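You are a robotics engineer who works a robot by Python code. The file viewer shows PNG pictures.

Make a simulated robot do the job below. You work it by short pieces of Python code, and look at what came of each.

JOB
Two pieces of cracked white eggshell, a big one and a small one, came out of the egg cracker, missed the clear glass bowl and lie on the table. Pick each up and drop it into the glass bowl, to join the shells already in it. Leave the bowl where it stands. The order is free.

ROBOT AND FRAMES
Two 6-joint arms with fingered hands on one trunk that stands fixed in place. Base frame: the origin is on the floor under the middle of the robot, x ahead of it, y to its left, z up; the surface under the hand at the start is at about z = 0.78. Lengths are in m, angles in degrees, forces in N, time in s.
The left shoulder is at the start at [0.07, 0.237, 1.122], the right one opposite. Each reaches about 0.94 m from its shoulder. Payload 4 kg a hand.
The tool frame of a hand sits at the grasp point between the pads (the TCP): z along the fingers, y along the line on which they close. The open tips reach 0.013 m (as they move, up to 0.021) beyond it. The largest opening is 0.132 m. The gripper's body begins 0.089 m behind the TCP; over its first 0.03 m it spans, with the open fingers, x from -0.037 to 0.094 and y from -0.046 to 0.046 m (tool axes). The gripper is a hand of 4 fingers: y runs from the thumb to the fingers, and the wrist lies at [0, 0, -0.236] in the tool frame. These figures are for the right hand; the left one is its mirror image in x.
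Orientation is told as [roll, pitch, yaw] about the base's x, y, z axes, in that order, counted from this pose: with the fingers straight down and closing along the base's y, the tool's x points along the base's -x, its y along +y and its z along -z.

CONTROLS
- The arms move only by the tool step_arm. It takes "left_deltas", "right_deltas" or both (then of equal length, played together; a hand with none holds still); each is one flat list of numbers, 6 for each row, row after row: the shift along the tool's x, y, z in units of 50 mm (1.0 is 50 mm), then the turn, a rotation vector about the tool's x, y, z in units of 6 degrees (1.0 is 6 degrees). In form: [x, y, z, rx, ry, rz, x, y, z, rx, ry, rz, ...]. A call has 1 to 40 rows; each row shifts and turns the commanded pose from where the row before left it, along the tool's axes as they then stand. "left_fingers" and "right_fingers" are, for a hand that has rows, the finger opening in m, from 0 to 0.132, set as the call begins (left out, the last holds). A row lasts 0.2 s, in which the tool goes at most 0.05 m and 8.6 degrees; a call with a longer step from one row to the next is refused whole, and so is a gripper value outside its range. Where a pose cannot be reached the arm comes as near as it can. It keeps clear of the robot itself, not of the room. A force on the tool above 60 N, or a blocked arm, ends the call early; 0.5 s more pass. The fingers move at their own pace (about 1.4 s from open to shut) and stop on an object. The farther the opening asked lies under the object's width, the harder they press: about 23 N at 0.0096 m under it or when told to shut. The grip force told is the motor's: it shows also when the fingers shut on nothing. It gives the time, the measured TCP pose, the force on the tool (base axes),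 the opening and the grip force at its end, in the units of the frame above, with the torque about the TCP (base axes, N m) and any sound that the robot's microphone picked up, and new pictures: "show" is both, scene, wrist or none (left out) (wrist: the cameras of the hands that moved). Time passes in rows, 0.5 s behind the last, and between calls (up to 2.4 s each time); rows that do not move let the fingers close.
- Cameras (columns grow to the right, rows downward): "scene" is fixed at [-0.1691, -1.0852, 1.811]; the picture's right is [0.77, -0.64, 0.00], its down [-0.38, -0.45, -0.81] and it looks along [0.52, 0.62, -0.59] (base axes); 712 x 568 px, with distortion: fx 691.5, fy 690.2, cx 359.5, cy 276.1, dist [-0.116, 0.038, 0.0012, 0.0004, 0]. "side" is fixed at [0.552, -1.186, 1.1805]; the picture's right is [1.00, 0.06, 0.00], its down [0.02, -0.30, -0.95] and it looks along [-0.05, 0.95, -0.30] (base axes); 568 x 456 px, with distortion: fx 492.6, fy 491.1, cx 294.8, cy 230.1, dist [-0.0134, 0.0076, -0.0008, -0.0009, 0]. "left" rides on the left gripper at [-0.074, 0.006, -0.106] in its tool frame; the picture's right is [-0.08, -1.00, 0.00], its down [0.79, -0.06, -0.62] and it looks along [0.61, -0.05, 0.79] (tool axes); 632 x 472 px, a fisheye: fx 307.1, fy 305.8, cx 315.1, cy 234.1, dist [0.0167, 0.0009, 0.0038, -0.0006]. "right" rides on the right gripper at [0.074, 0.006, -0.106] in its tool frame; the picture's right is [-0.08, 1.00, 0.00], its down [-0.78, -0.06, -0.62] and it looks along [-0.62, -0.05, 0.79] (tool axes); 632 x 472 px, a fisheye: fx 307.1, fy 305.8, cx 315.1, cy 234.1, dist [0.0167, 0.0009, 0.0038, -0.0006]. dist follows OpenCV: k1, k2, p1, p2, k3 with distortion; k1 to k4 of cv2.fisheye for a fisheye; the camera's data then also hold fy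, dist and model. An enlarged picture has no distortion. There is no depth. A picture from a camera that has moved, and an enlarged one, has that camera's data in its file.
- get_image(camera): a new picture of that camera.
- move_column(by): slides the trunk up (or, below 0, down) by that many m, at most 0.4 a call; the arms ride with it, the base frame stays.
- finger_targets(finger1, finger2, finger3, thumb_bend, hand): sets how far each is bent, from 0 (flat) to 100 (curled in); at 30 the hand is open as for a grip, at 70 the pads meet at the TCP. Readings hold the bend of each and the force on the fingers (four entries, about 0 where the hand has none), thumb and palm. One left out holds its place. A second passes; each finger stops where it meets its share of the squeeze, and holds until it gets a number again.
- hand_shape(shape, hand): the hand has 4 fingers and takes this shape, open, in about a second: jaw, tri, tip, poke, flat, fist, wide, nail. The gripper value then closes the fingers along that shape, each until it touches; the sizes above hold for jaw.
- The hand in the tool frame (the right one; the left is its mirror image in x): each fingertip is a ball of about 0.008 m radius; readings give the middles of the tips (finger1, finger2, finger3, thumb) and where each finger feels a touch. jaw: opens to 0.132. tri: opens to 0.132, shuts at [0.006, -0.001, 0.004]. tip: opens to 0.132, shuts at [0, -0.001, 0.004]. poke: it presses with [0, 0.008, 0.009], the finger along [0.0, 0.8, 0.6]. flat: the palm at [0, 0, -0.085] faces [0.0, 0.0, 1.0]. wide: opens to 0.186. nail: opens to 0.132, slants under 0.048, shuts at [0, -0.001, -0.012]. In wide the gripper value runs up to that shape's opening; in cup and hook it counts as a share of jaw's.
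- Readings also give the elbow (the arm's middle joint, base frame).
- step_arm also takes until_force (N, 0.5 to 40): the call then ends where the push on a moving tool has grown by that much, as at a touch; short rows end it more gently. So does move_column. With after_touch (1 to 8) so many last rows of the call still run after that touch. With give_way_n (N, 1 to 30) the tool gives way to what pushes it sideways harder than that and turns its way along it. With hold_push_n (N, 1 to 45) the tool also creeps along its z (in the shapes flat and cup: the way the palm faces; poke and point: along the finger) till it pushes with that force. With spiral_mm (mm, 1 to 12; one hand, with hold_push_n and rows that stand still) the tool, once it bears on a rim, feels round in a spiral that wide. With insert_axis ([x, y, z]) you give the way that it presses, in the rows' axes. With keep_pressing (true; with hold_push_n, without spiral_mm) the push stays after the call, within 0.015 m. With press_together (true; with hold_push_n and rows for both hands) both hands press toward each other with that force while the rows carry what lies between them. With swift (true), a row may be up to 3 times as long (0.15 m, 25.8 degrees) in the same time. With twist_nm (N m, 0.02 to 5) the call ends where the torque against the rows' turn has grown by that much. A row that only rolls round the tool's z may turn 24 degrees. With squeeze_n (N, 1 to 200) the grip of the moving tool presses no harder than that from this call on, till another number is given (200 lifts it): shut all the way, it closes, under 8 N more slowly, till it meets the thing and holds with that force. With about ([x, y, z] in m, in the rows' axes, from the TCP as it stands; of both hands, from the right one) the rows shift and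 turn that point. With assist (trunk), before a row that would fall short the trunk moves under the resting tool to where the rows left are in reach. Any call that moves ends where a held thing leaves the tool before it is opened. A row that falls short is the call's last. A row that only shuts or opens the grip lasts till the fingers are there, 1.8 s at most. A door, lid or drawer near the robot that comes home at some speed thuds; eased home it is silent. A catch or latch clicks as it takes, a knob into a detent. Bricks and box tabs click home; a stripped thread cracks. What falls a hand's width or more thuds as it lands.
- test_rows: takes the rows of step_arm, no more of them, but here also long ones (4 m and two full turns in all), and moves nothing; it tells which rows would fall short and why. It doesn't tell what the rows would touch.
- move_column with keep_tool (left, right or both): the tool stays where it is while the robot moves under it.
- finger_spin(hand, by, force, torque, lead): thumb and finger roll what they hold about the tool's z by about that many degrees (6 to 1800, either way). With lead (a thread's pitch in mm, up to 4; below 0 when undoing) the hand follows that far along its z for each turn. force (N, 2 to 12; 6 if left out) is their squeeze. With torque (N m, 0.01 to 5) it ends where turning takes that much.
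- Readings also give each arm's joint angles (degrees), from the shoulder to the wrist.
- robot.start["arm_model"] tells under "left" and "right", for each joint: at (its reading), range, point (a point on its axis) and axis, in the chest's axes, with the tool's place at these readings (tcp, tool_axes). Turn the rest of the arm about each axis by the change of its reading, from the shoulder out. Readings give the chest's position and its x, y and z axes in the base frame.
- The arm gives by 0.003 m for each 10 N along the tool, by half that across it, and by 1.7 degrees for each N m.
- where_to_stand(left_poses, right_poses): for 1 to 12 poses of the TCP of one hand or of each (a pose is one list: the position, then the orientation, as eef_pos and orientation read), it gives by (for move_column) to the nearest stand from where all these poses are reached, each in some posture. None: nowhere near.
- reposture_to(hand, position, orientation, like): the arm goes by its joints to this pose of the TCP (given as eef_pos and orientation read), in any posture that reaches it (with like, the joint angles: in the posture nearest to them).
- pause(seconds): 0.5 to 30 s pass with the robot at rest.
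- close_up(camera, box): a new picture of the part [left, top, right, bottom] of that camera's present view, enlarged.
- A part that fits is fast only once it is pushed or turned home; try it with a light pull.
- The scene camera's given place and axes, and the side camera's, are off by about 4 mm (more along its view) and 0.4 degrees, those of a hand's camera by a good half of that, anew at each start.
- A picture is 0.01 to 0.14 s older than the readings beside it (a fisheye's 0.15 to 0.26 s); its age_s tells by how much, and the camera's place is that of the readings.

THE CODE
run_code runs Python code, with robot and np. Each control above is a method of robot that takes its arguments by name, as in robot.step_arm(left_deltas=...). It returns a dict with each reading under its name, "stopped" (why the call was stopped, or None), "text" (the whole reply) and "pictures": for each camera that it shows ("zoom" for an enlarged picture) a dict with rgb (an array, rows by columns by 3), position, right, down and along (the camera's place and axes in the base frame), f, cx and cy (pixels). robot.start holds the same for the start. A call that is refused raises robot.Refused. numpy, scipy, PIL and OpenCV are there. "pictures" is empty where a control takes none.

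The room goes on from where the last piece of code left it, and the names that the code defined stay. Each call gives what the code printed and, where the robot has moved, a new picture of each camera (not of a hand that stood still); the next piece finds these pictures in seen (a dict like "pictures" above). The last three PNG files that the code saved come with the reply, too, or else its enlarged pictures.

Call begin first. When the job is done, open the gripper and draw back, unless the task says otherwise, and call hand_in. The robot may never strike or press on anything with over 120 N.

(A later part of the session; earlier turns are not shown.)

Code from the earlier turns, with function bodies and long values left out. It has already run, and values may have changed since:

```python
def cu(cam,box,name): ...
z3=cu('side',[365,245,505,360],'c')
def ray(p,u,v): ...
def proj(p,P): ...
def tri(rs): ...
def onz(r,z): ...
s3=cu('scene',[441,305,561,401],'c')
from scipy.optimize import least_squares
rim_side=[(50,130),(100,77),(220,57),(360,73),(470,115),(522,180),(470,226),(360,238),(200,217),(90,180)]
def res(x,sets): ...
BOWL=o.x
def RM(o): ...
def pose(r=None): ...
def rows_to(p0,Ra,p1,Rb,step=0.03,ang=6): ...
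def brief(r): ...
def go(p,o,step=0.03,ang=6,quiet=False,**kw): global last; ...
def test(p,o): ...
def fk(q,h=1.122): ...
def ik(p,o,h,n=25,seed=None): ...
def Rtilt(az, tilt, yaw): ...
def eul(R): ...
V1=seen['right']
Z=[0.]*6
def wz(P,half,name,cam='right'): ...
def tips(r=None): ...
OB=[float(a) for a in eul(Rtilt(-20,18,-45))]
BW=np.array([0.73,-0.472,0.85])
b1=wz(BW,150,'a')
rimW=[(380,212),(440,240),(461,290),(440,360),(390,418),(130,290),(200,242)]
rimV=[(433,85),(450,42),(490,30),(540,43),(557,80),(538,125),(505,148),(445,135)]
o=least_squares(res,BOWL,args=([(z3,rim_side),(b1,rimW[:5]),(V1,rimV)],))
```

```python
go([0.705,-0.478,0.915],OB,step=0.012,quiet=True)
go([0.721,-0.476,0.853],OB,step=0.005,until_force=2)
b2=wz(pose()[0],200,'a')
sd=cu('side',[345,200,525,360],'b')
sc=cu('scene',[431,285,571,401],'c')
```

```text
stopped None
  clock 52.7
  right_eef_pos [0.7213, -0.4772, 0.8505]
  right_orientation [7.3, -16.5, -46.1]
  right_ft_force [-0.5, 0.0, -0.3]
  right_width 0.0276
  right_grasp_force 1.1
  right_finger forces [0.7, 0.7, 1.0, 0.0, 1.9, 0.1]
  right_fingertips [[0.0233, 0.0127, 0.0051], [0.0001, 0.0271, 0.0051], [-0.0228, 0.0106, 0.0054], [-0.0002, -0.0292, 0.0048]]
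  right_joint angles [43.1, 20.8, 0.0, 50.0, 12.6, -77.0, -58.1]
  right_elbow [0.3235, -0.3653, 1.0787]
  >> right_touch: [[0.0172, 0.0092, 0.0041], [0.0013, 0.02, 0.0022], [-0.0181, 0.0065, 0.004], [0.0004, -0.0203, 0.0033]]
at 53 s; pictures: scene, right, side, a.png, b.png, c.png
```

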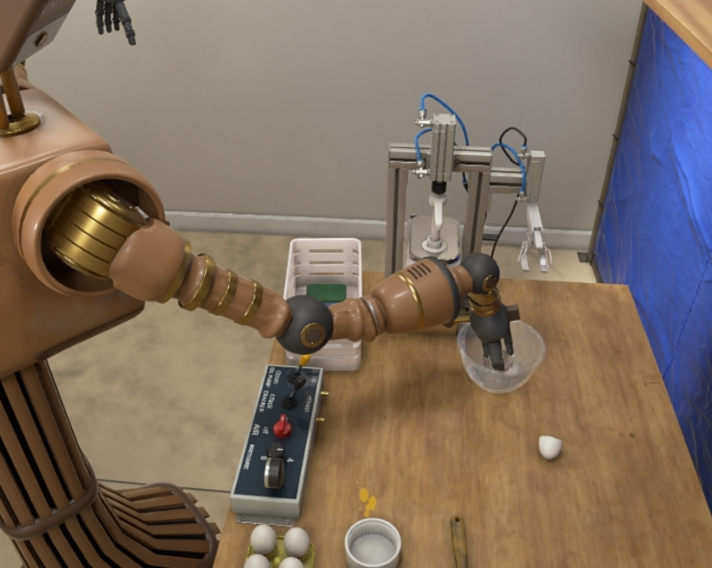

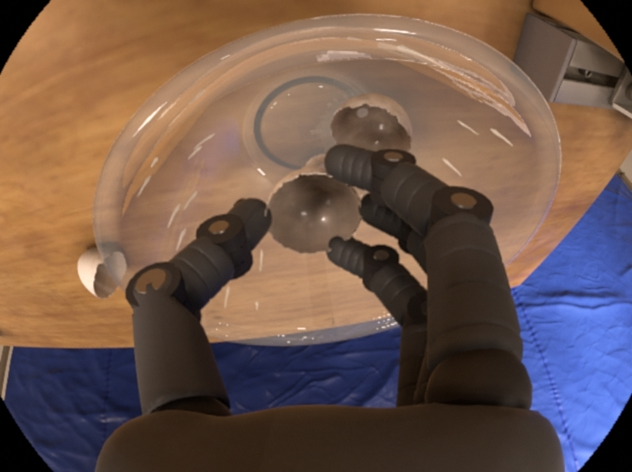

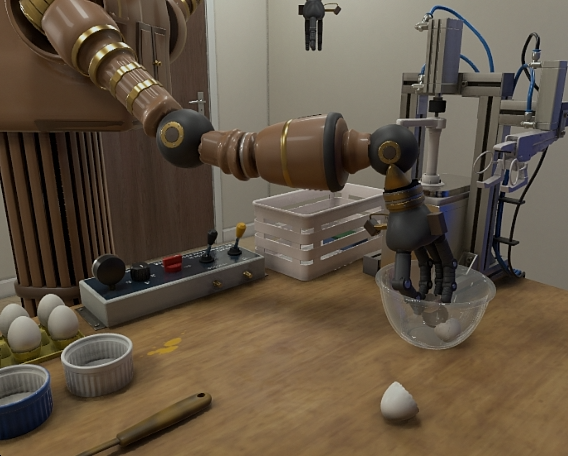

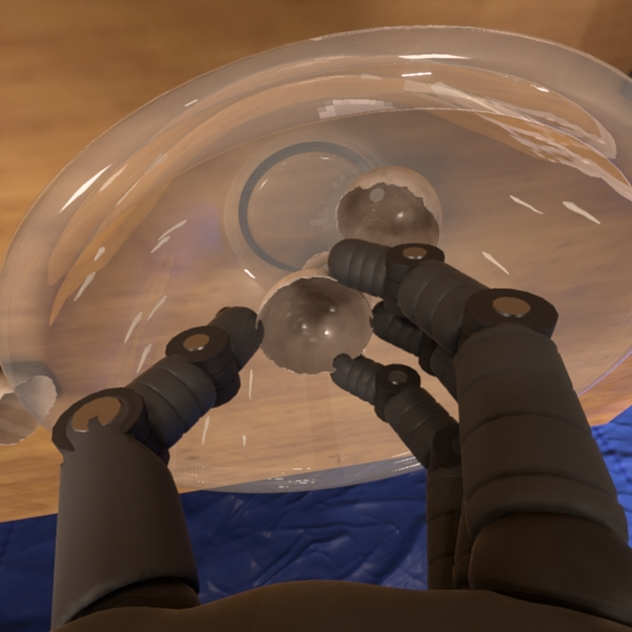

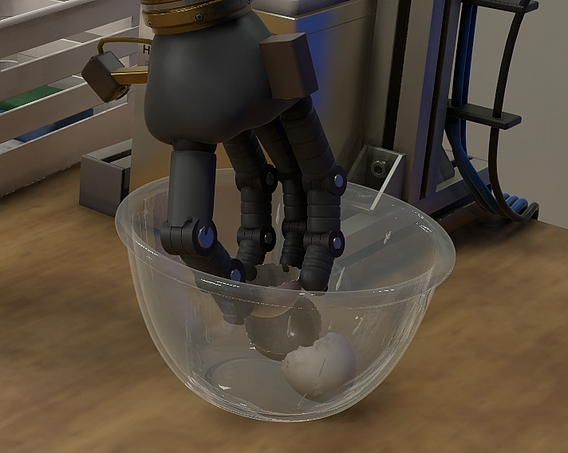

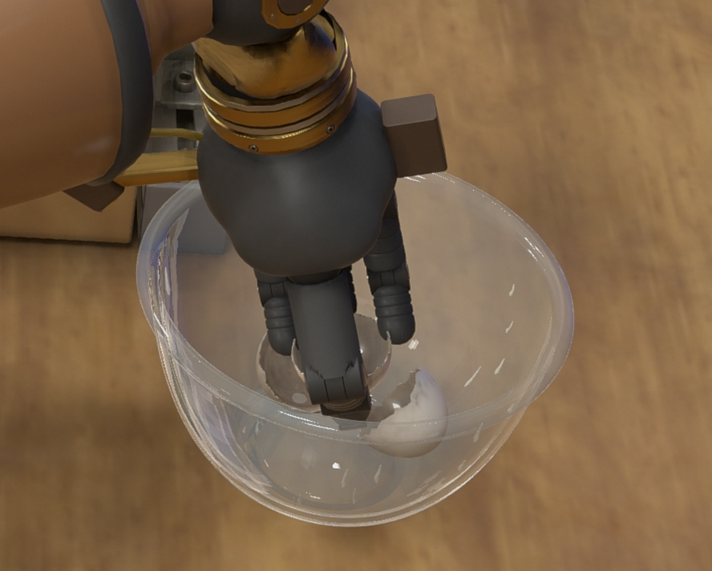

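```python
go([0.717,-0.477,0.846],OB,step=0.004,until_force=2,quiet=True)
last=robot.step_arm(right_deltas=Z*8,right_fingers=0.058);brief(last)
robot.pause(seconds=1)
b2=wz(pose()[0],200,'a')
sd=cu('side',[365,245,505,360],'b')
```

```text
stopped None
  clock 56.1
  right_eef_pos [0.7177, -0.4776, 0.8478]
  right_orientation [7.6, -16.2, -46.2]
  right_ft_force [0.7, 0.6, 1.5]
  right_width 0.0624
  right_grasp_force 0.1
  right_finger forces [0.1, 0.0, 0.0, 0.0, 1.5, 0.0]
  right_fingertips [[0.0223, 0.0373, 0.0044], [-0.0007, 0.0372, 0.0046], [-0.0233, 0.0371, 0.0044], [-0.0003, -0.0429, 0.004]]
  right_joint angles [42.0, 21.2, 0.0, 51.0, 13.3, -77.0, -58.0]
  right_elbow [0.316, -0.3671, 1.0744]
  >> right_touch: [-, -, -, [0.0017, -0.0671, -0.0421]]
at 57 s; pictures: scene, right, side, a.png, b.png
```

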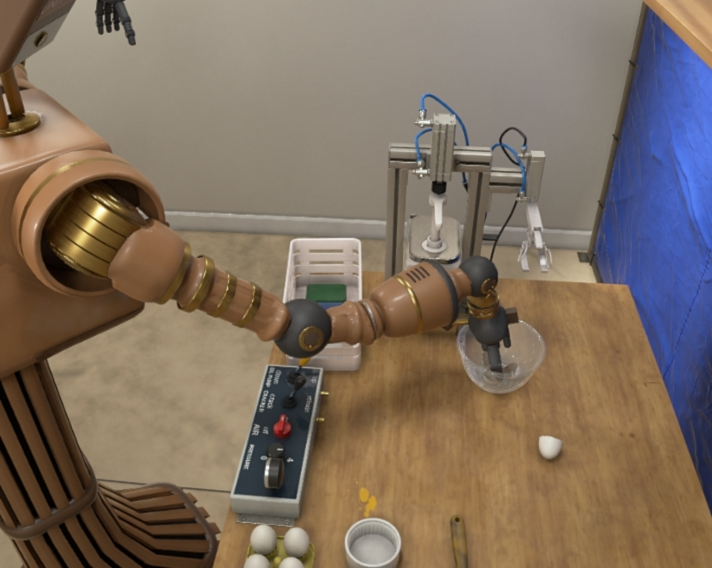

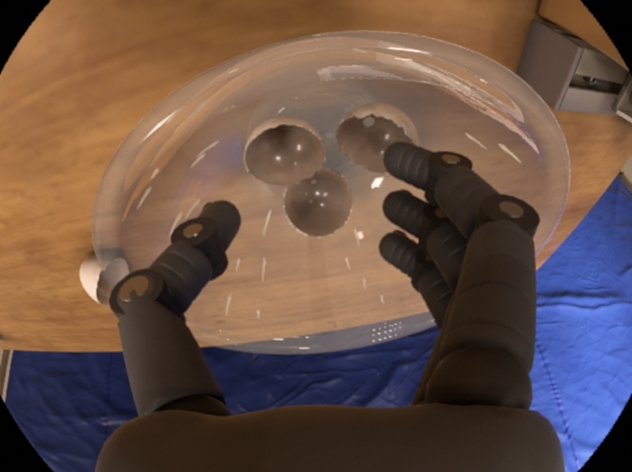

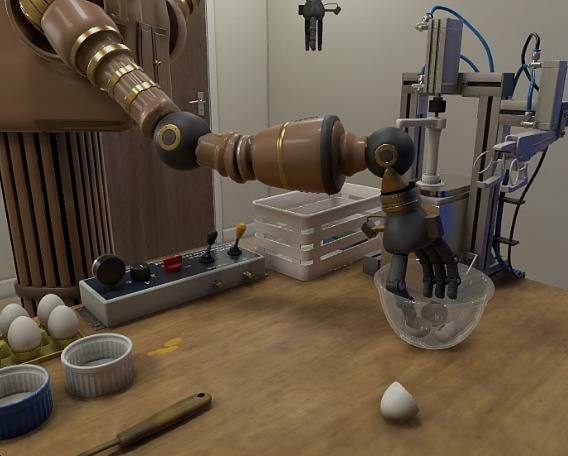

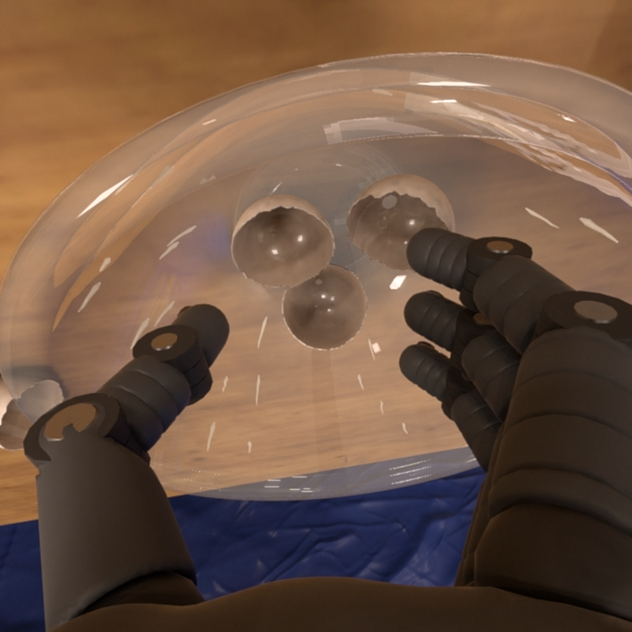

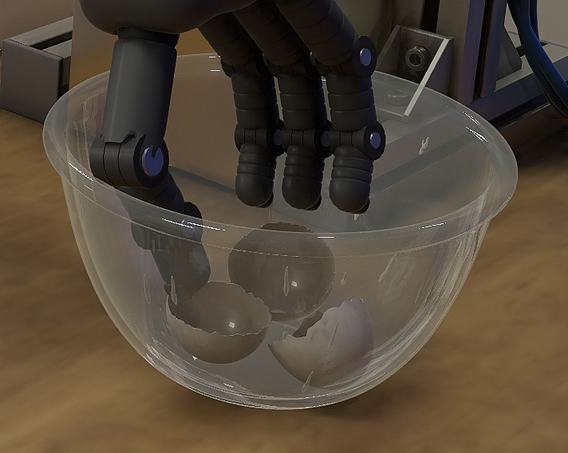

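```python
go([0.724,-0.471,0.856],OB,step=0.002)
go([0.712,-0.474,0.915],OB,step=0.008)
go([0.62,-0.56,0.94],OB,step=0.02,quiet=True)
robot.pause(seconds=0.5)
sd=cu('side',[365,245,505,360],'b')
BG=np.array([0.648,-0.673,0.803])
g1=wz(BG,55,'a')
```

```text
stopped None
  clock 58.9
  right_eef_pos [0.7236, -0.4719, 0.8562]
  right_orientation [7.8, -16.3, -46.1]
  right_ft_force [0.1, -0.6, 0.4]
  right_width 0.0583
  right_grasp_force 0.0
  right_finger forces [0.0, 0.1, 0.0, 0.0, 0.0, 0.0]
  right_fingertips [[0.0223, 0.0373, 0.0044], [-0.0007, 0.0372, 0.0046], [-0.0233, 0.0371, 0.0044], [0.0, -0.0387, 0.0031]]
  right_joint angles [42.9, 20.5, 0.0, 51.2, 12.7, -77.9, -57.6]
  right_elbow [0.3211, -0.3636, 1.0766]
  stopped None
  clock 60.9
  right_eef_pos [0.7112, -0.4711, 0.915]
  right_orientation [7.9, -16.3, -46.1]
  right_ft_force [0.3, 0.0, -0.2]
  right_width 0.0583
  right_grasp_force 0.1
  right_finger forces [0.0, 0.0, 0.0, 0.0, 0.0, 0.1]
  right_fingertips [[0.0223, 0.0373, 0.0044], [-0.0007, 0.0372, 0.0046], [-0.0233, 0.0371, 0.0044], [0.0, -0.0387, 0.0031]]
  right_joint angles [41.6, 22.8, 0.0, 62.7, 14.7, -88.0, -56.0]
  right_elbow [0.3115, -0.3775, 1.0735]
at 63 s; pictures: scene, right, side, b.png, a.png
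```

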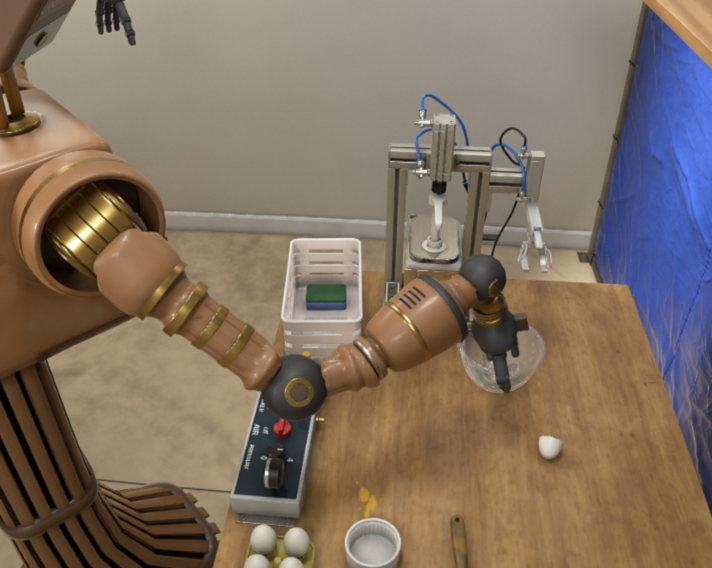

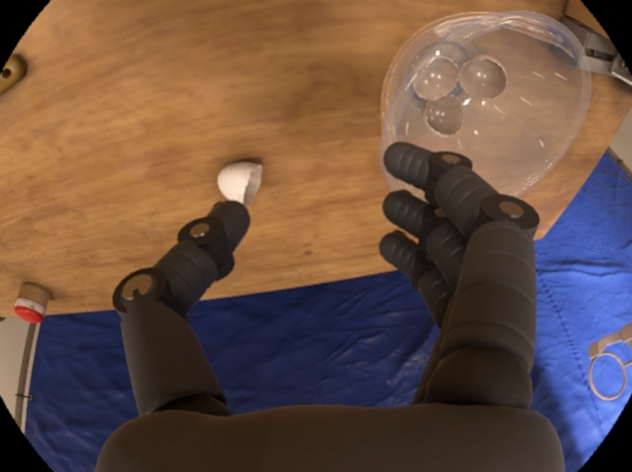

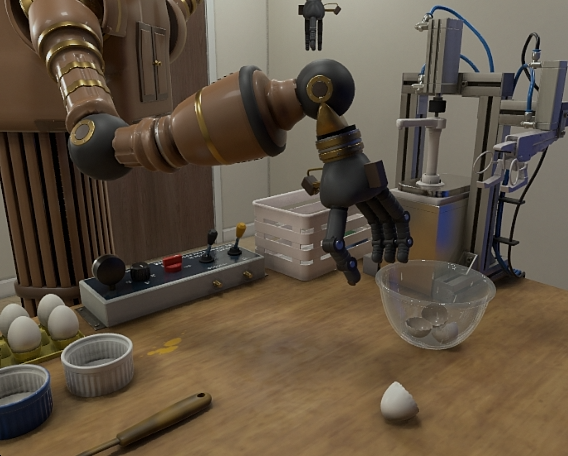

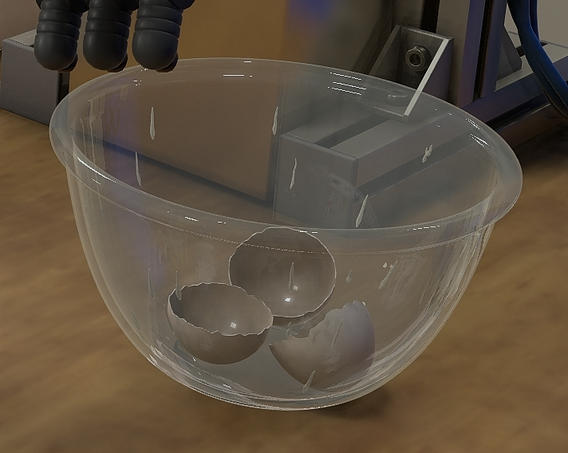

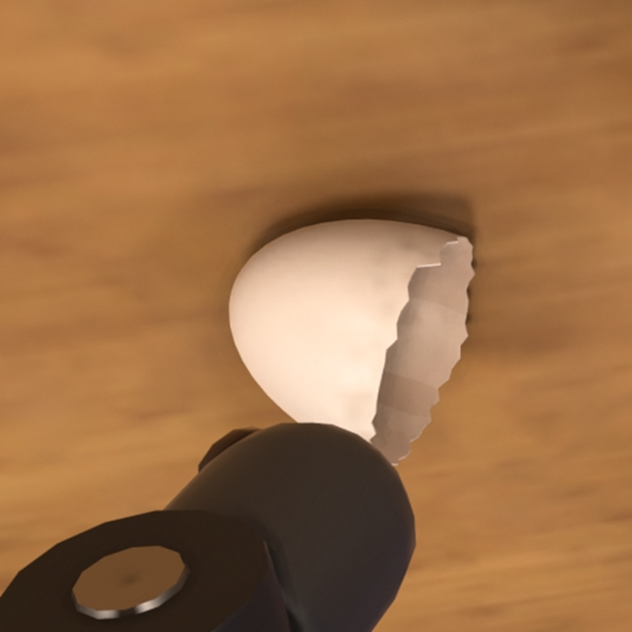

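```python
OG=[float(a) for a in eul(Rtilt(-37,12,-150))];print(OG)
for h in [1.13,1.16,1.19]:
    for p in [[0.648,-0.673,0.803],[0.64,-0.667,0.86],[0.60,-0.65,0.90]]:
        for q in ik(np.array(p),OG,h,1,seed=[55,38,0,40,18,-85,66]): print(h,p,q.round(0),fk(q,h)[2][3].round(2))
go([0.59,-0.63,0.94],OB,step=0.02,quiet=True)
test([0.59,-0.63,1.04],OG)
```

```text
[11.070598393242976, 4.6597048112810056, -149.54817716413785]
1.13 [0.648, -0.673, 0.803] [ 56.  39.   0.  39.  20. -88.  30.] [ 0.32 -0.46  1.  ]
1.13 [0.64, -0.667, 0.86] [ 56.  41.   0.  48.  21. -97.  32.] [ 0.31 -0.47  1.01]
1.13 [0.6, -0.65, 0.9] [  48.   47.    0.   66.   30. -107.   38.] [ 0.27 -0.5   0.99]
1.16 [0.648, -0.673, 0.803] [ 55.  38.   0.  35.  19. -84.  29.] [ 0.32 -0.46  1.03]
1.16 [0.64, -0.667, 0.86] [ 54.  41.   0.  46.  22. -94.  32.] [ 0.31 -0.47  1.02]
1.16 [0.6, -0.65, 0.9] [  45.   46.    0.   65.   31. -104.   39.] [ 0.27 -0.5   1.01]
1.19 [0.648, -0.673, 0.803] [ 56.  37.   0.  30.  19. -79.  28.] [ 0.32 -0.45  1.06]
1.19 [0.64, -0.667, 0.86] [ 52.  40.   0.  44.  22. -91.  32.] [ 0.31 -0.47  1.05]
1.19 [0.6, -0.65, 0.9] [  42.   46.    0.   65.   32. -101.   39.] [ 0.26 -0.49  1.03]
every row is in reach
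right fingertips at the last pose, as now bent (base frame): [[0.63, -0.652, 1.046], [0.61, -0.663, 1.044], [0.59, -0.675, 1.042], [0.573, -0.598, 1.031]]
at 65 s; pictures: scene, right, side
```

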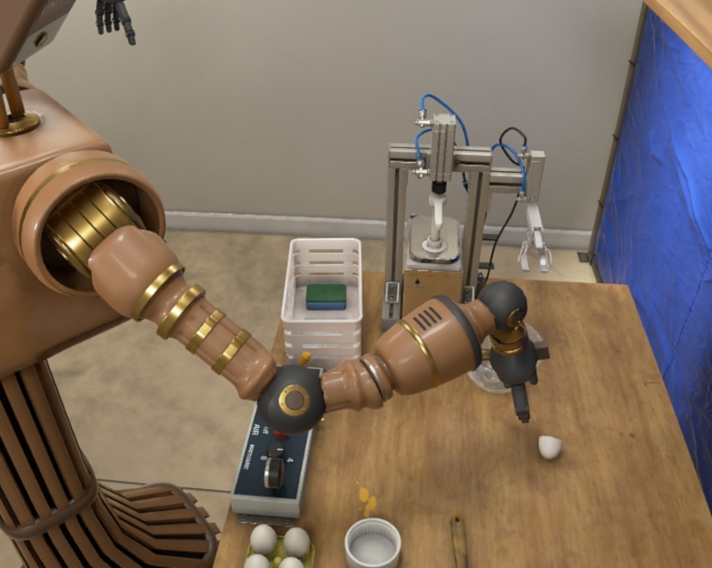

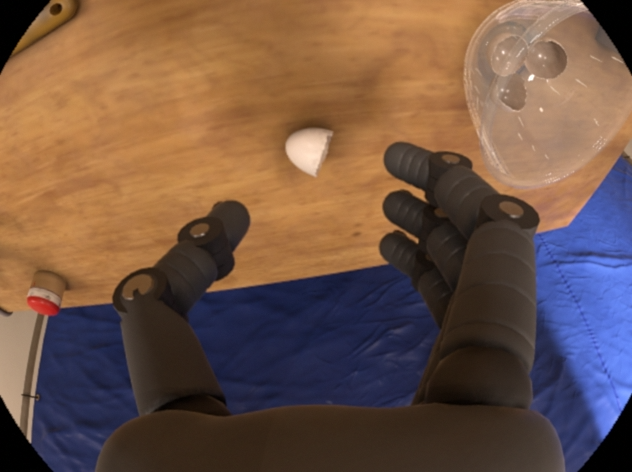

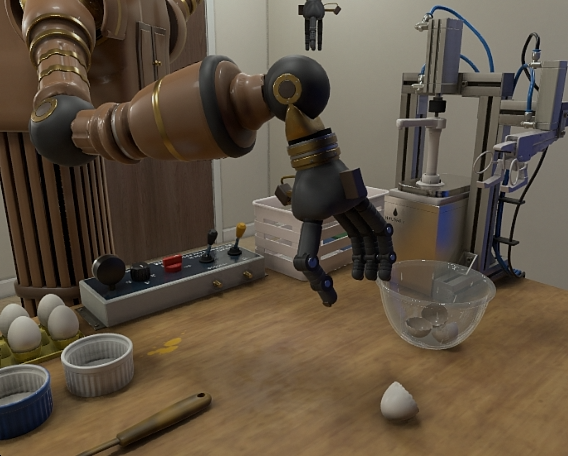

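```python
g2=wz(BG,55,'a')
go([0.59,-0.64,1.03],OG,step=0.02,ang=6,quiet=True)
last=robot.move_column(by=-0.13);print(last['chest position'])
last=robot.hand_shape(shape='tip',hand='right')
go([0.635,-0.675,0.875],OG,step=0.01,right_fingers=0.065,squeeze_n=1.5)
robot.pause(seconds=0.5)
g3=wz(BG,60,'b')
```

```text
[-0.0004, 0.0007, 1.1719]
  stopped None
  clock 73.8
  right_eef_pos [0.6341, -0.6752, 0.8758]
  right_orientation [11.3, 4.5, -150.0]
  right_ft_force [0.1, 0.7, 0.1]
  right_width 0.0681
  right_grasp_force 1.1
  right_finger forces [0.1, 0.0, 0.0, 0.1, 0.1, 0.0]
  right_fingertips [[0.0227, 0.1008, -0.0114], [0.0001, 0.0407, 0.0054], [-0.0234, 0.0989, -0.009], [0.0001, -0.045, 0.0041]]
  right_joint angles [53.6, 41.5, 0.0, 46.8, 22.0, -94.5, 31.9]
  right_elbow [0.3036, -0.4752, 1.0374]
at 74 s; pictures: scene, right, left, side, a.png, b.png
```

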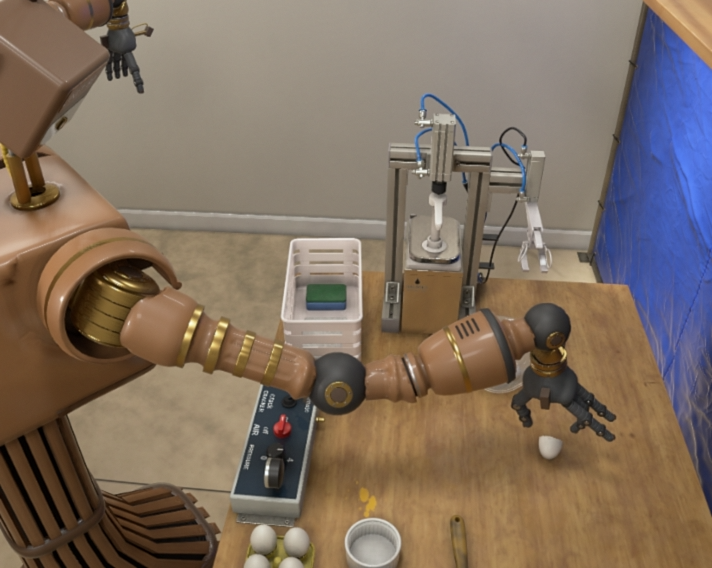

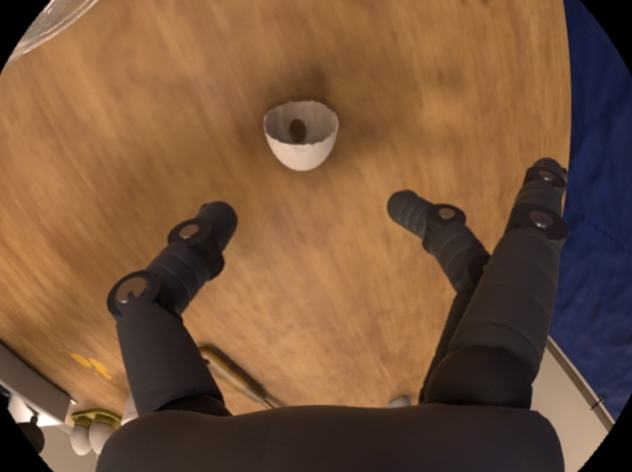

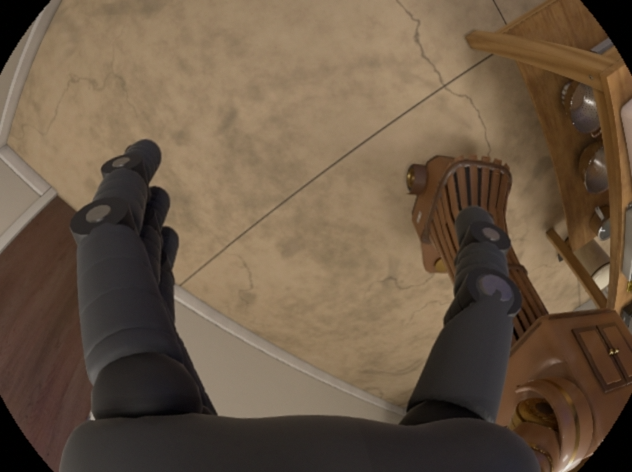

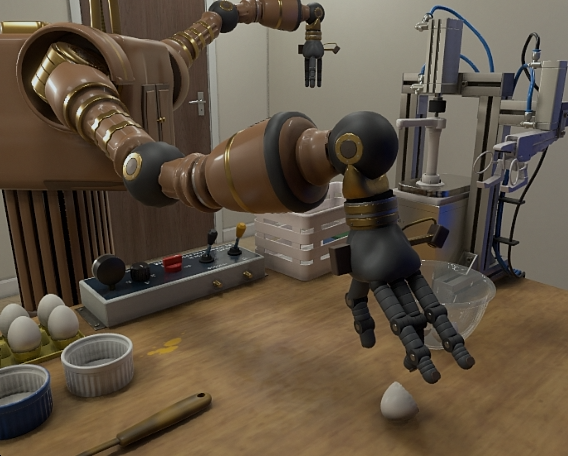

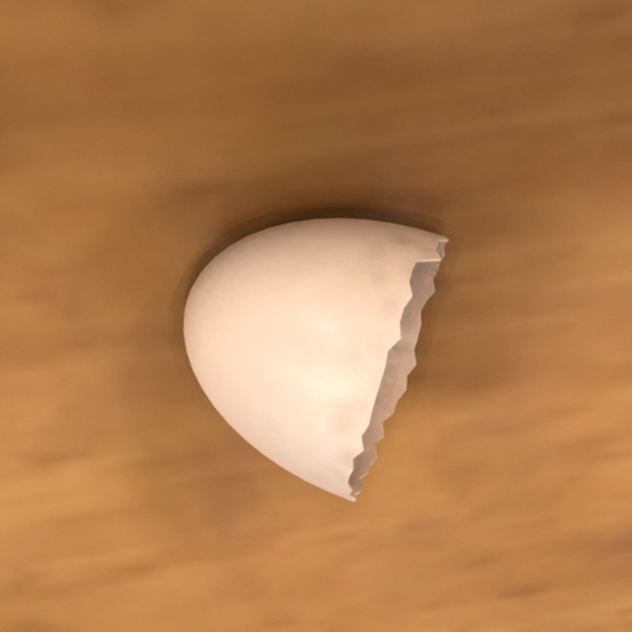

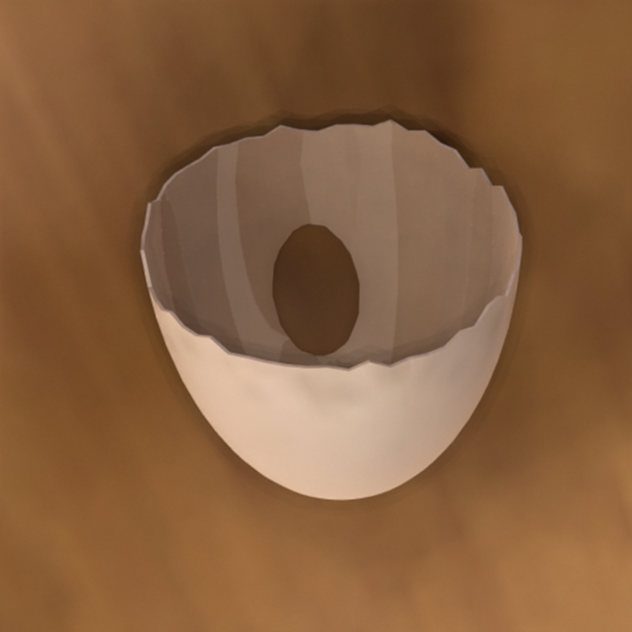

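```python
r3=[(143,250),(150,203),(215,148),(280,128),(390,123),(460,155),(500,188),(521,240),(508,290),(470,328),(395,363),(320,367),(230,352),(160,305)]
r2=[(447,240),(415,265),(405,315),(385,365),(365,430),(352,480),(356,499),(376,450),(398,395),(418,335),(435,280)]
r1=[(465,238),(472,275),(466,335),(440,390),(415,440),(375,420),(388,350),(408,290),(418,266)]
def circ(x,n=720):
    az,el=np.radians(x[3:5]);a=np.array([np.cos(el)*np.cos(az),np.cos(el)*np.sin(az),np.sin(el)])
    u=np.cross([0,0,1],a);u/=np.linalg.norm(u);v=np.cross(a,u);t=np.linspace(0,2*np.pi,n)
    return x[:3]+x[5]*(np.outer(np.cos(t),u)+np.outer(np.sin(t),v)),a,u,v
def rr(x):
    C=circ(x)[0];out=[]
    for p,pts in [(g3,r3),(g2,r2),(g1,r1)]:
        for q in pts:
            o_,d=ray(p,*q);out.append(np.linalg.norm(np.cross(C-o_,d),axis=1).min())
    return np.array(out)*1000
o=least_squares(rr,[0.66,-0.667,0.81,30,30,0.022],x_scale=[.001,.001,.001,3,3,.001],diff_step=1e-4);print(o.x,np.abs(o.fun).mean())
X=o.x;C,ax,uu,vv=circ(X)
print('tip',tri([ray(g3,340,499),ray(g2,184,325)]))
for s in [0.008,0.012,0.03,0.035]:
    P=X[:3]-s*ax;print(s,P,proj(g3,P),proj(g2,P))
```

```text
[ 0.6601 -0.6676  0.8078 30.0604 25.4231  0.0223] 0.5055762688641487
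tip (array([ 0.6292, -0.6837,  0.8027]), [np.float64(0.0007319677081263748), np.float64(0.000731967708126418)])
0.008 [ 0.6538 -0.6712  0.8043] [[332.3573 289.5825]] [[353.5911 348.408 ]]
0.012 [ 0.6507 -0.673   0.8026] [[333.8051 316.2686]] [[330.7482 340.2351]]
0.03 [ 0.6367 -0.6811  0.7949] [[339.7009 424.9375]] [[228.1351 303.5211]]
0.035 [ 0.6327 -0.6834  0.7927] [[341.1792 452.1861]] [[199.6837 293.3414]]
at 74 s; pictures: none, as the robot has not moved
```

```python
PG=X[:3]-0.010*ax
RG=RM(OG)
TG=PG-0.0045*RG[:,2]+0.001*RG[:,1];print(TG)
go(TG-0.035*RG[:,2],OG,step=0.008,quiet=True,right_fingers=0.062,squeeze_n=1.5)
go(TG+[0,0,0.001],OG,step=0.004,until_force=2)
robot.pause(seconds=0.5)
print(tips(),(tips()[1]+tips()[3])/2,PG)
g4=wz(PG,130,'a')
sd=cu('side',[338,346,458,442],'b')
sc=cu('scene',[499,400,609,488],'c')
```

```text
[ 0.652  -0.6724  0.8081]
  stopped None
  clock 78.2
  right_eef_pos [0.6529, -0.6718, 0.8094]
  right_orientation [10.9, 4.4, -149.6]
  right_ft_force [0.4, -0.4, 0.2]
  right_width 0.0624
  right_grasp_force 0.1
  right_finger forces [0.0, 0.1, 0.0, 0.1, 0.1, 0.1]
  right_fingertips [[0.0226, 0.1022, -0.0113], [0.0, 0.0385, 0.0059], [-0.0231, 0.1025, -0.0137], [0.0, -0.0408, 0.0037]]
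  right_joint angles [58.6, 37.3, 0.0, 29.6, 17.2, -82.0, 28.1]
  right_elbow [0.3277, -0.4547, 1.0507]
[[ 0.72   -0.7463  0.8415]
 [ 0.6725 -0.7054  0.8109]
 [ 0.6805 -0.7693  0.8404]
 [ 0.6337 -0.6374  0.7981]] [ 0.6531 -0.6714  0.8045] [ 0.6523 -0.6721  0.8035]
at 79 s; pictures: scene, right, side, a.png, b.png, c.png
```

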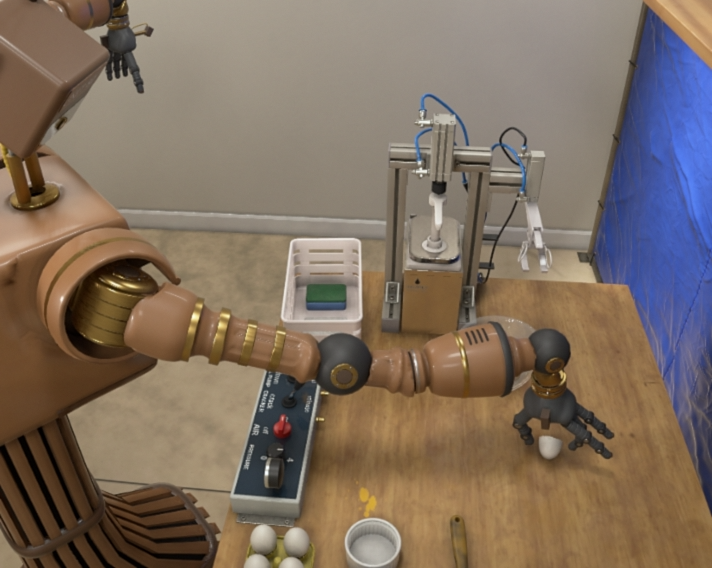

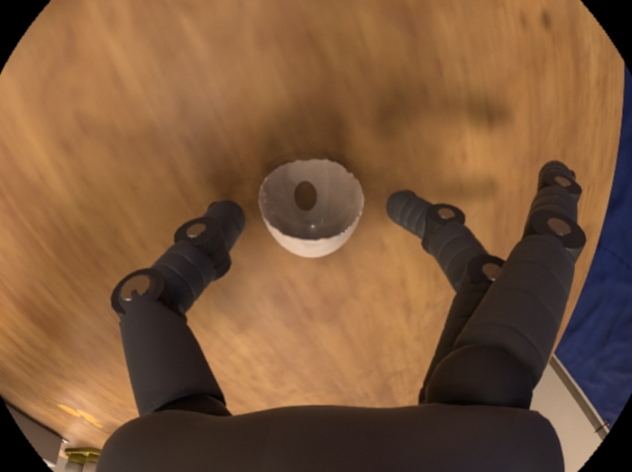

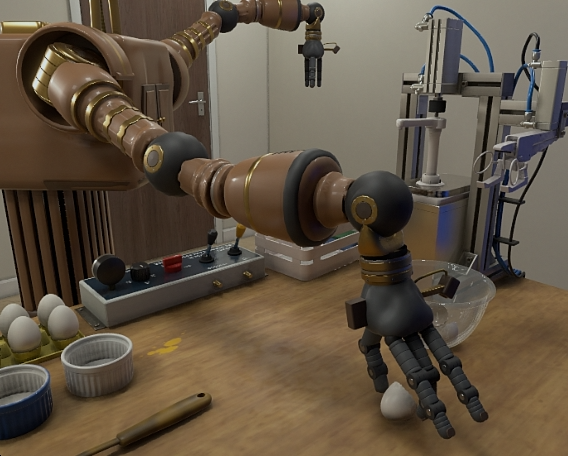

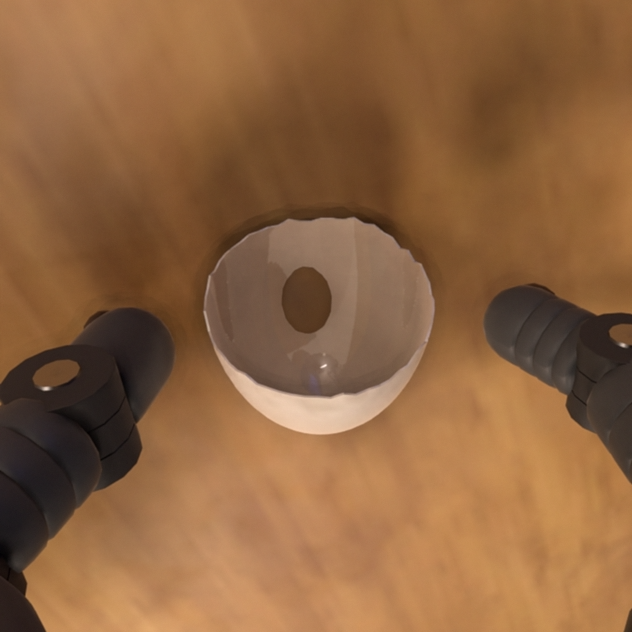

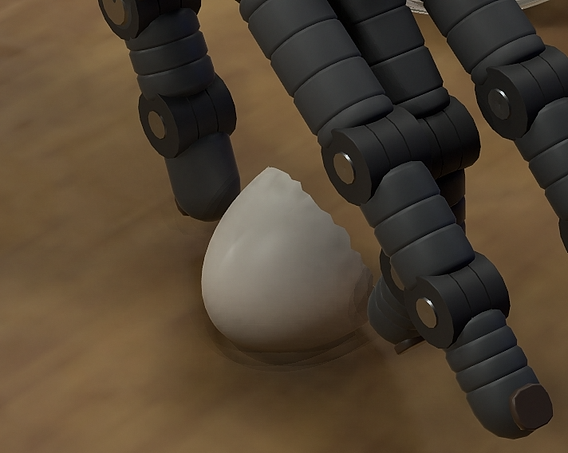

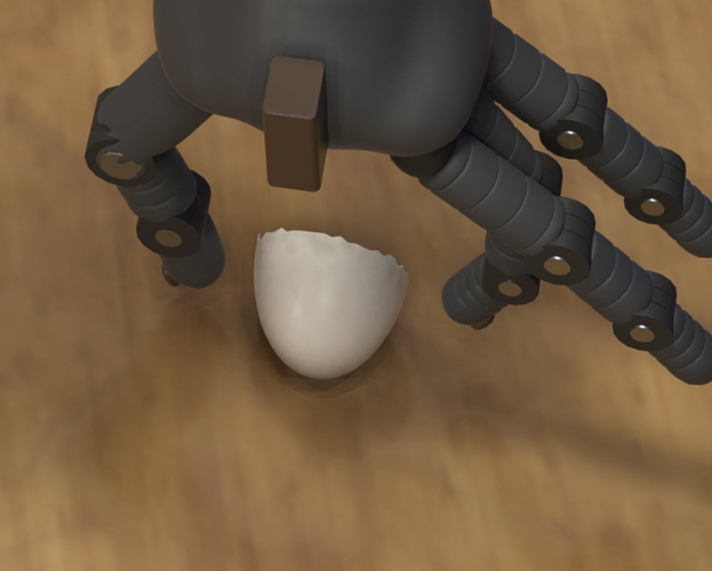

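```python
last=robot.step_arm(right_deltas=[0,-0.0012/0.05,0.001/0.05,0,0,0]+Z*3,right_fingers=0.051,squeeze_n=1.5);brief(last)
g4=wz(PG,130,'a')
last=robot.step_arm(right_deltas=Z*8,right_fingers=0.0,squeeze_n=1.5);brief(last)
g5=wz(PG,130,'b')
sc=cu('scene',[499,400,609,488],'c')
```

```text
stopped None
  clock 79.9
  right_eef_pos [0.6514, -0.6719, 0.8076]
  right_orientation [10.9, 4.4, -149.6]
  right_ft_force [0.4, 0.6, 0.1]
  right_width 0.0507
  right_grasp_force 0.0
  right_finger forces [0.0, 0.0, 0.1, 0.1, 0.1, 0.0]
  right_fingertips [[0.0226, 0.1022, -0.0113], [0.0, 0.0334, 0.0048], [-0.0226, 0.1029, -0.0121], [0.0004, -0.0365, 0.0034]]
  right_joint angles [57.8, 37.4, 0.0, 30.7, 17.6, -82.3, 28.5]
  right_elbow [0.3268, -0.4559, 1.0481]
  stopped None
  clock 82.2
  right_eef_pos [0.6515, -0.6719, 0.8077]
  right_orientation [10.9, 4.4, -149.6]
  right_ft_force [-0.5, -0.3, -0.4]
  right_width 0.0393
  right_grasp_force 1.4
  right_finger forces [0.0, 1.5, 0.0, 0.0, 1.4, 0.1]
  right_fingertips [[0.0227, 0.0952, -0.0061], [0.0005, 0.0269, 0.0043], [-0.0237, 0.0975, -0.0079], [0.0001, -0.0297, 0.0031]]
  right_joint angles [57.8, 37.3, 0.0, 30.7, 17.6, -82.3, 28.5]
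  right_elbow [0.3268, -0.4559, 1.0481]
  >> right_touch: [-, [0.001, 0.0204, 0.005], -, [0.0005, -0.0211, 0.0027]]
at 82 s; pictures: scene, right, side, a.png, b.png, c.png
```

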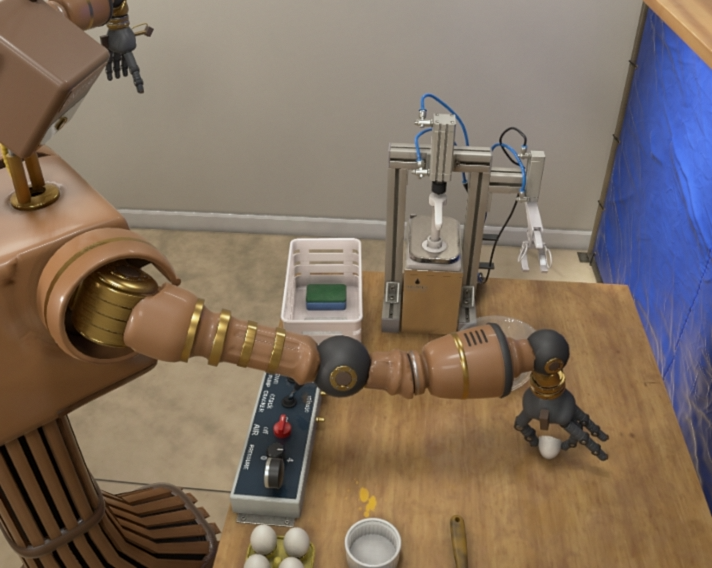

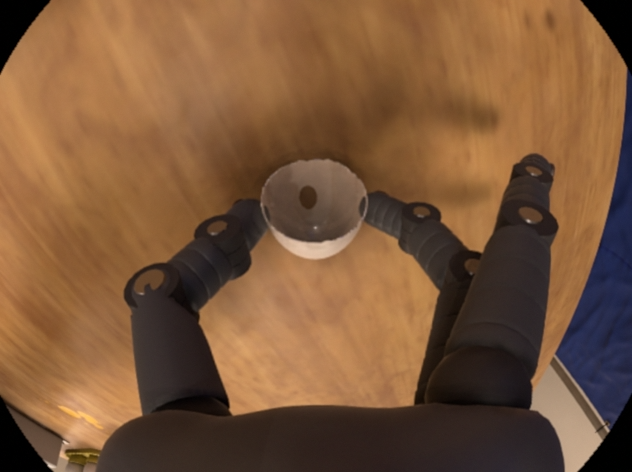

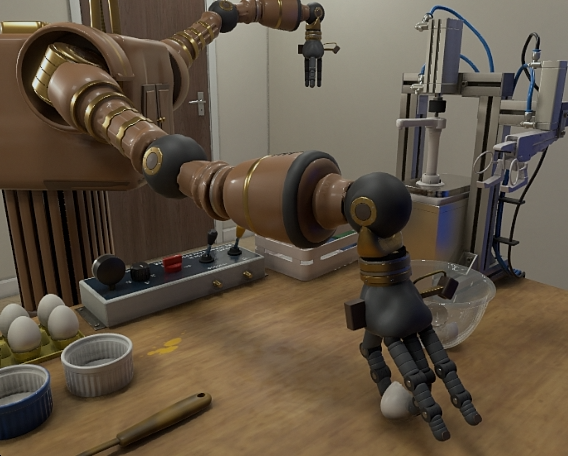

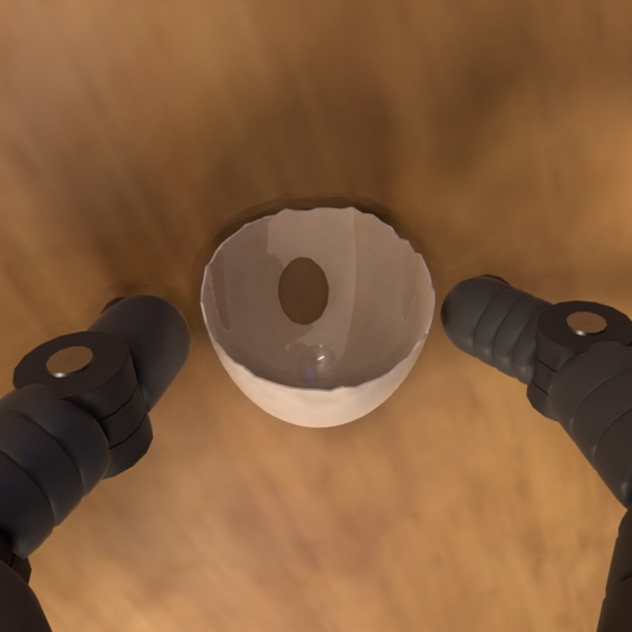

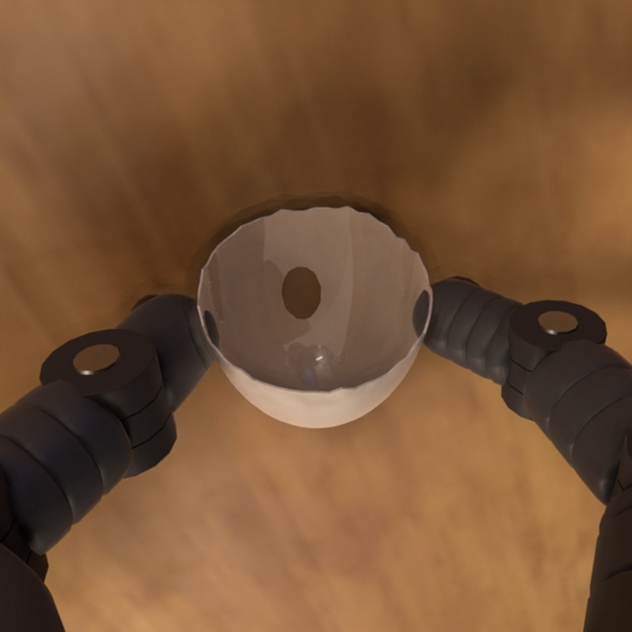

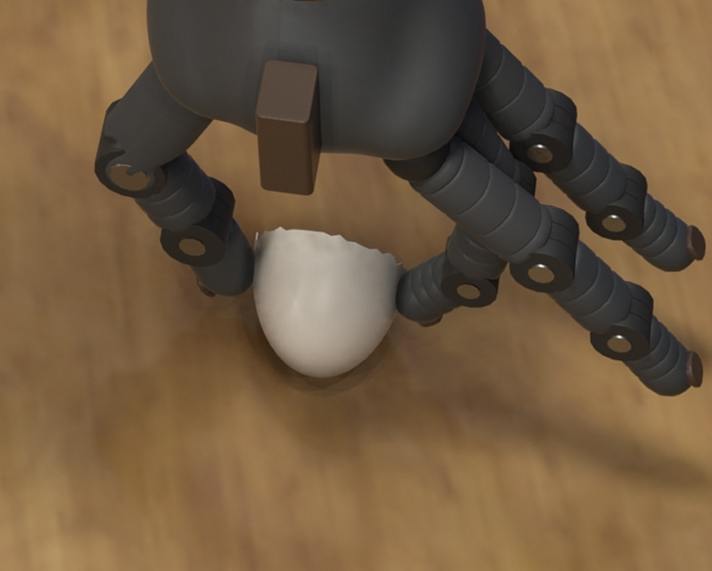

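```python
go([0.6505,-0.671,0.83],OG,step=0.004,quiet=True)
go([0.63,-0.655,0.87],OG,step=0.008)
g5=wz(pose()[0],130,'a')
sd=cu('side',[318,290,468,410],'b')
```

```text
stopped None
  clock 85.4
  right_eef_pos [0.6306, -0.6549, 0.8699]
  right_orientation [11.1, 4.8, -149.7]
  right_ft_force [0.2, 0.1, -0.1]
  right_width 0.0393
  right_grasp_force 0.8
  right_finger forces [0.1, 1.4, 0.1, 0.1, 1.5, 0.1]
  right_fingertips [[0.0227, 0.0952, -0.0061], [0.0005, 0.0269, 0.0043], [-0.0237, 0.0975, -0.0079], [0.0001, -0.0297, 0.0031]]
  right_joint angles [49.3, 41.4, 0.0, 53.1, 24.4, -96.3, 34.9]
  right_elbow [0.2952, -0.4739, 1.0187]
  >> right_touch: [-, [0.0001, 0.0197, 0.0048], -, [0.0003, -0.0207, 0.0025]]
at 85 s; pictures: scene, right, side, a.png, b.png
```

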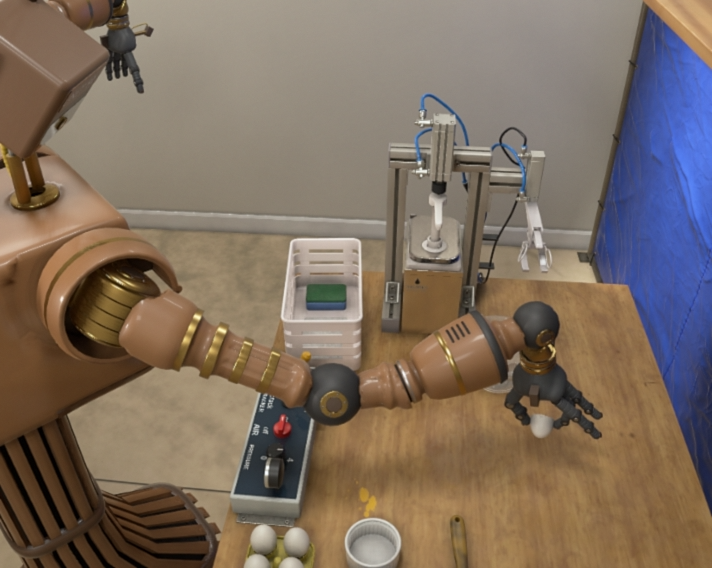

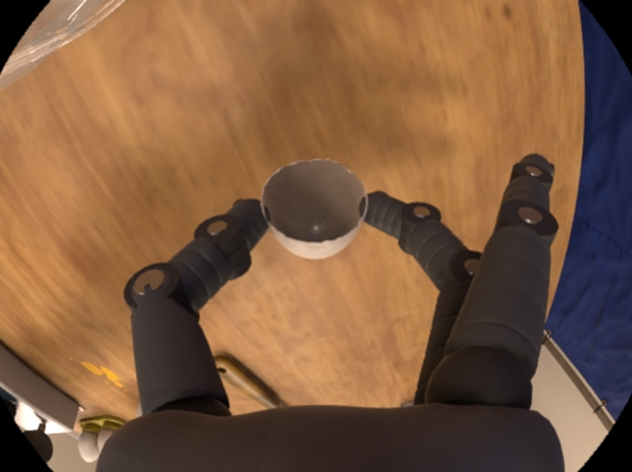

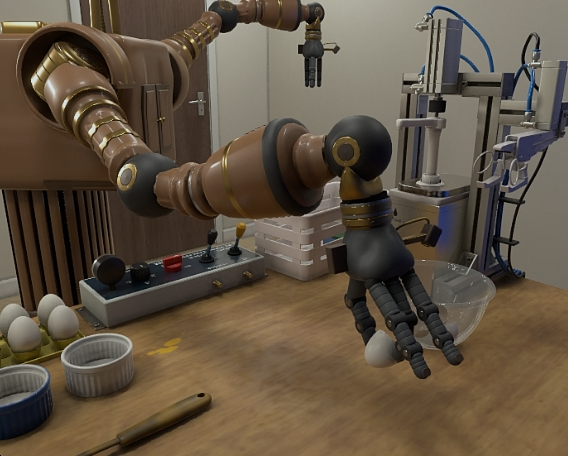

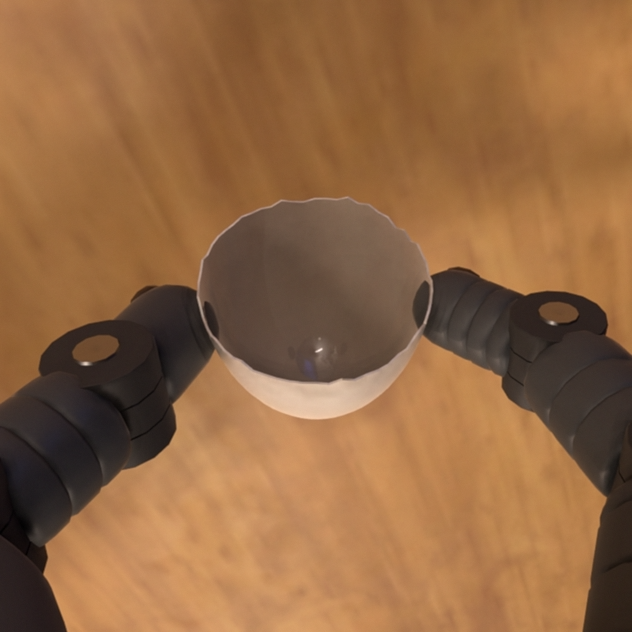

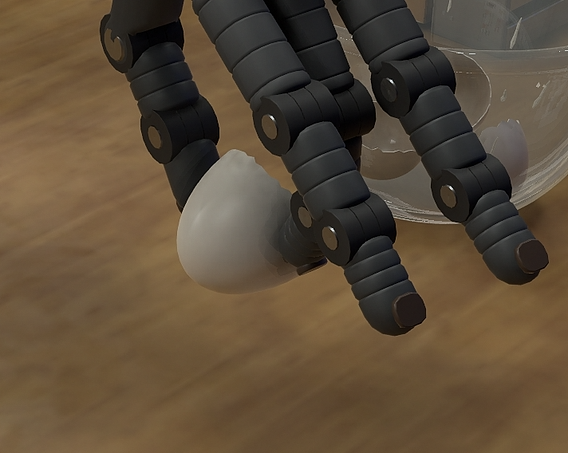

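```python
last=robot.move_column(by=0.12);print(last['chest position'],last['right_eef_pos'],last['right_finger forces'])
OB2=[float(a) for a in eul(Rtilt(-20,18,-75))];print(OB2)
test([0.60,-0.60,0.96],OB2)
go([0.60,-0.60,0.96],OB2,step=0.012,ang=4,quiet=True)
go([0.65,-0.50,0.935],OB2,step=0.012)
hp=np.array([[0.023,0.103,-0.012],[-0.023,0.103,-0.012],[0,-0.067,-0.042],[0,0.062,-0.05],[0.094,0,-0.089],[0,0,0.028]])
for T in [[0.70,-0.47,0.92],[0.722,-0.468,0.875]]:
    W=hp@RM(OB2).T+T;print(np.c_[W,np.hypot(W[:,0]-0.727,W[:,1]+0.473)])
```

```text
[0.0003, -0.0003, 1.2916] [0.632, -0.6546, 0.9893] [0.0, 1.3, 0.0, 0.0, 1.5, 0.1]
[14.904238072523368, -10.209322011976141, -76.33888770865677]
every row is in reach
right fingertips at the last pose, as now bent (base frame): [[0.68, -0.553, 0.986], [0.625, -0.595, 0.963], [0.692, -0.596, 0.997], [0.572, -0.61, 0.95]]
  stopped None
  clock 94.2
  right_eef_pos [0.6505, -0.4999, 0.9354]
  right_orientation [14.9, -10.4, -76.5]
  right_ft_force [0.3, 0.3, -0.2]
  right_width 0.0393
  right_grasp_force 1.0
  right_finger forces [0.0, 1.5, 0.1, 0.0, 1.5, 0.0]
  right_fingertips [[0.0227, 0.0952, -0.0061], [0.0005, 0.0269, 0.0043], [-0.0237, 0.0975, -0.0079], [0.0001, -0.0297, 0.0031]]
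  right_joint angles [32.4, 31.6, 0.0, 79.3, 24.3, -95.6, -22.0]
  right_elbow [0.2605, -0.4218, 1.0501]
  >> right_touch: [-, [0.0012, 0.0205, 0.0052], -, [0.0006, -0.0205, 0.0031]]
[[ 0.7868 -0.4187  0.9534  0.0808]
 [ 0.7975 -0.4627  0.9616  0.0712]
 [ 0.6256 -0.4838  0.943   0.102 ]
 [ 0.743  -0.4478  0.9832  0.0299]
 [ 0.6523 -0.3707  0.988   0.1267]
 [ 0.7081 -0.473   0.8934  0.0189]]
[[ 0.8088 -0.4167  0.9084  0.0993]
 [ 0.8195 -0.4607  0.9166  0.0933]
 [ 0.6476 -0.4818  0.898   0.0799]
 [ 0.765  -0.4458  0.9382  0.0467]
 [ 0.6743 -0.3687  0.943   0.1169]
 [ 0.7301 -0.471   0.8484  0.0037]]
at 94 s; pictures: scene, right, left, side
```

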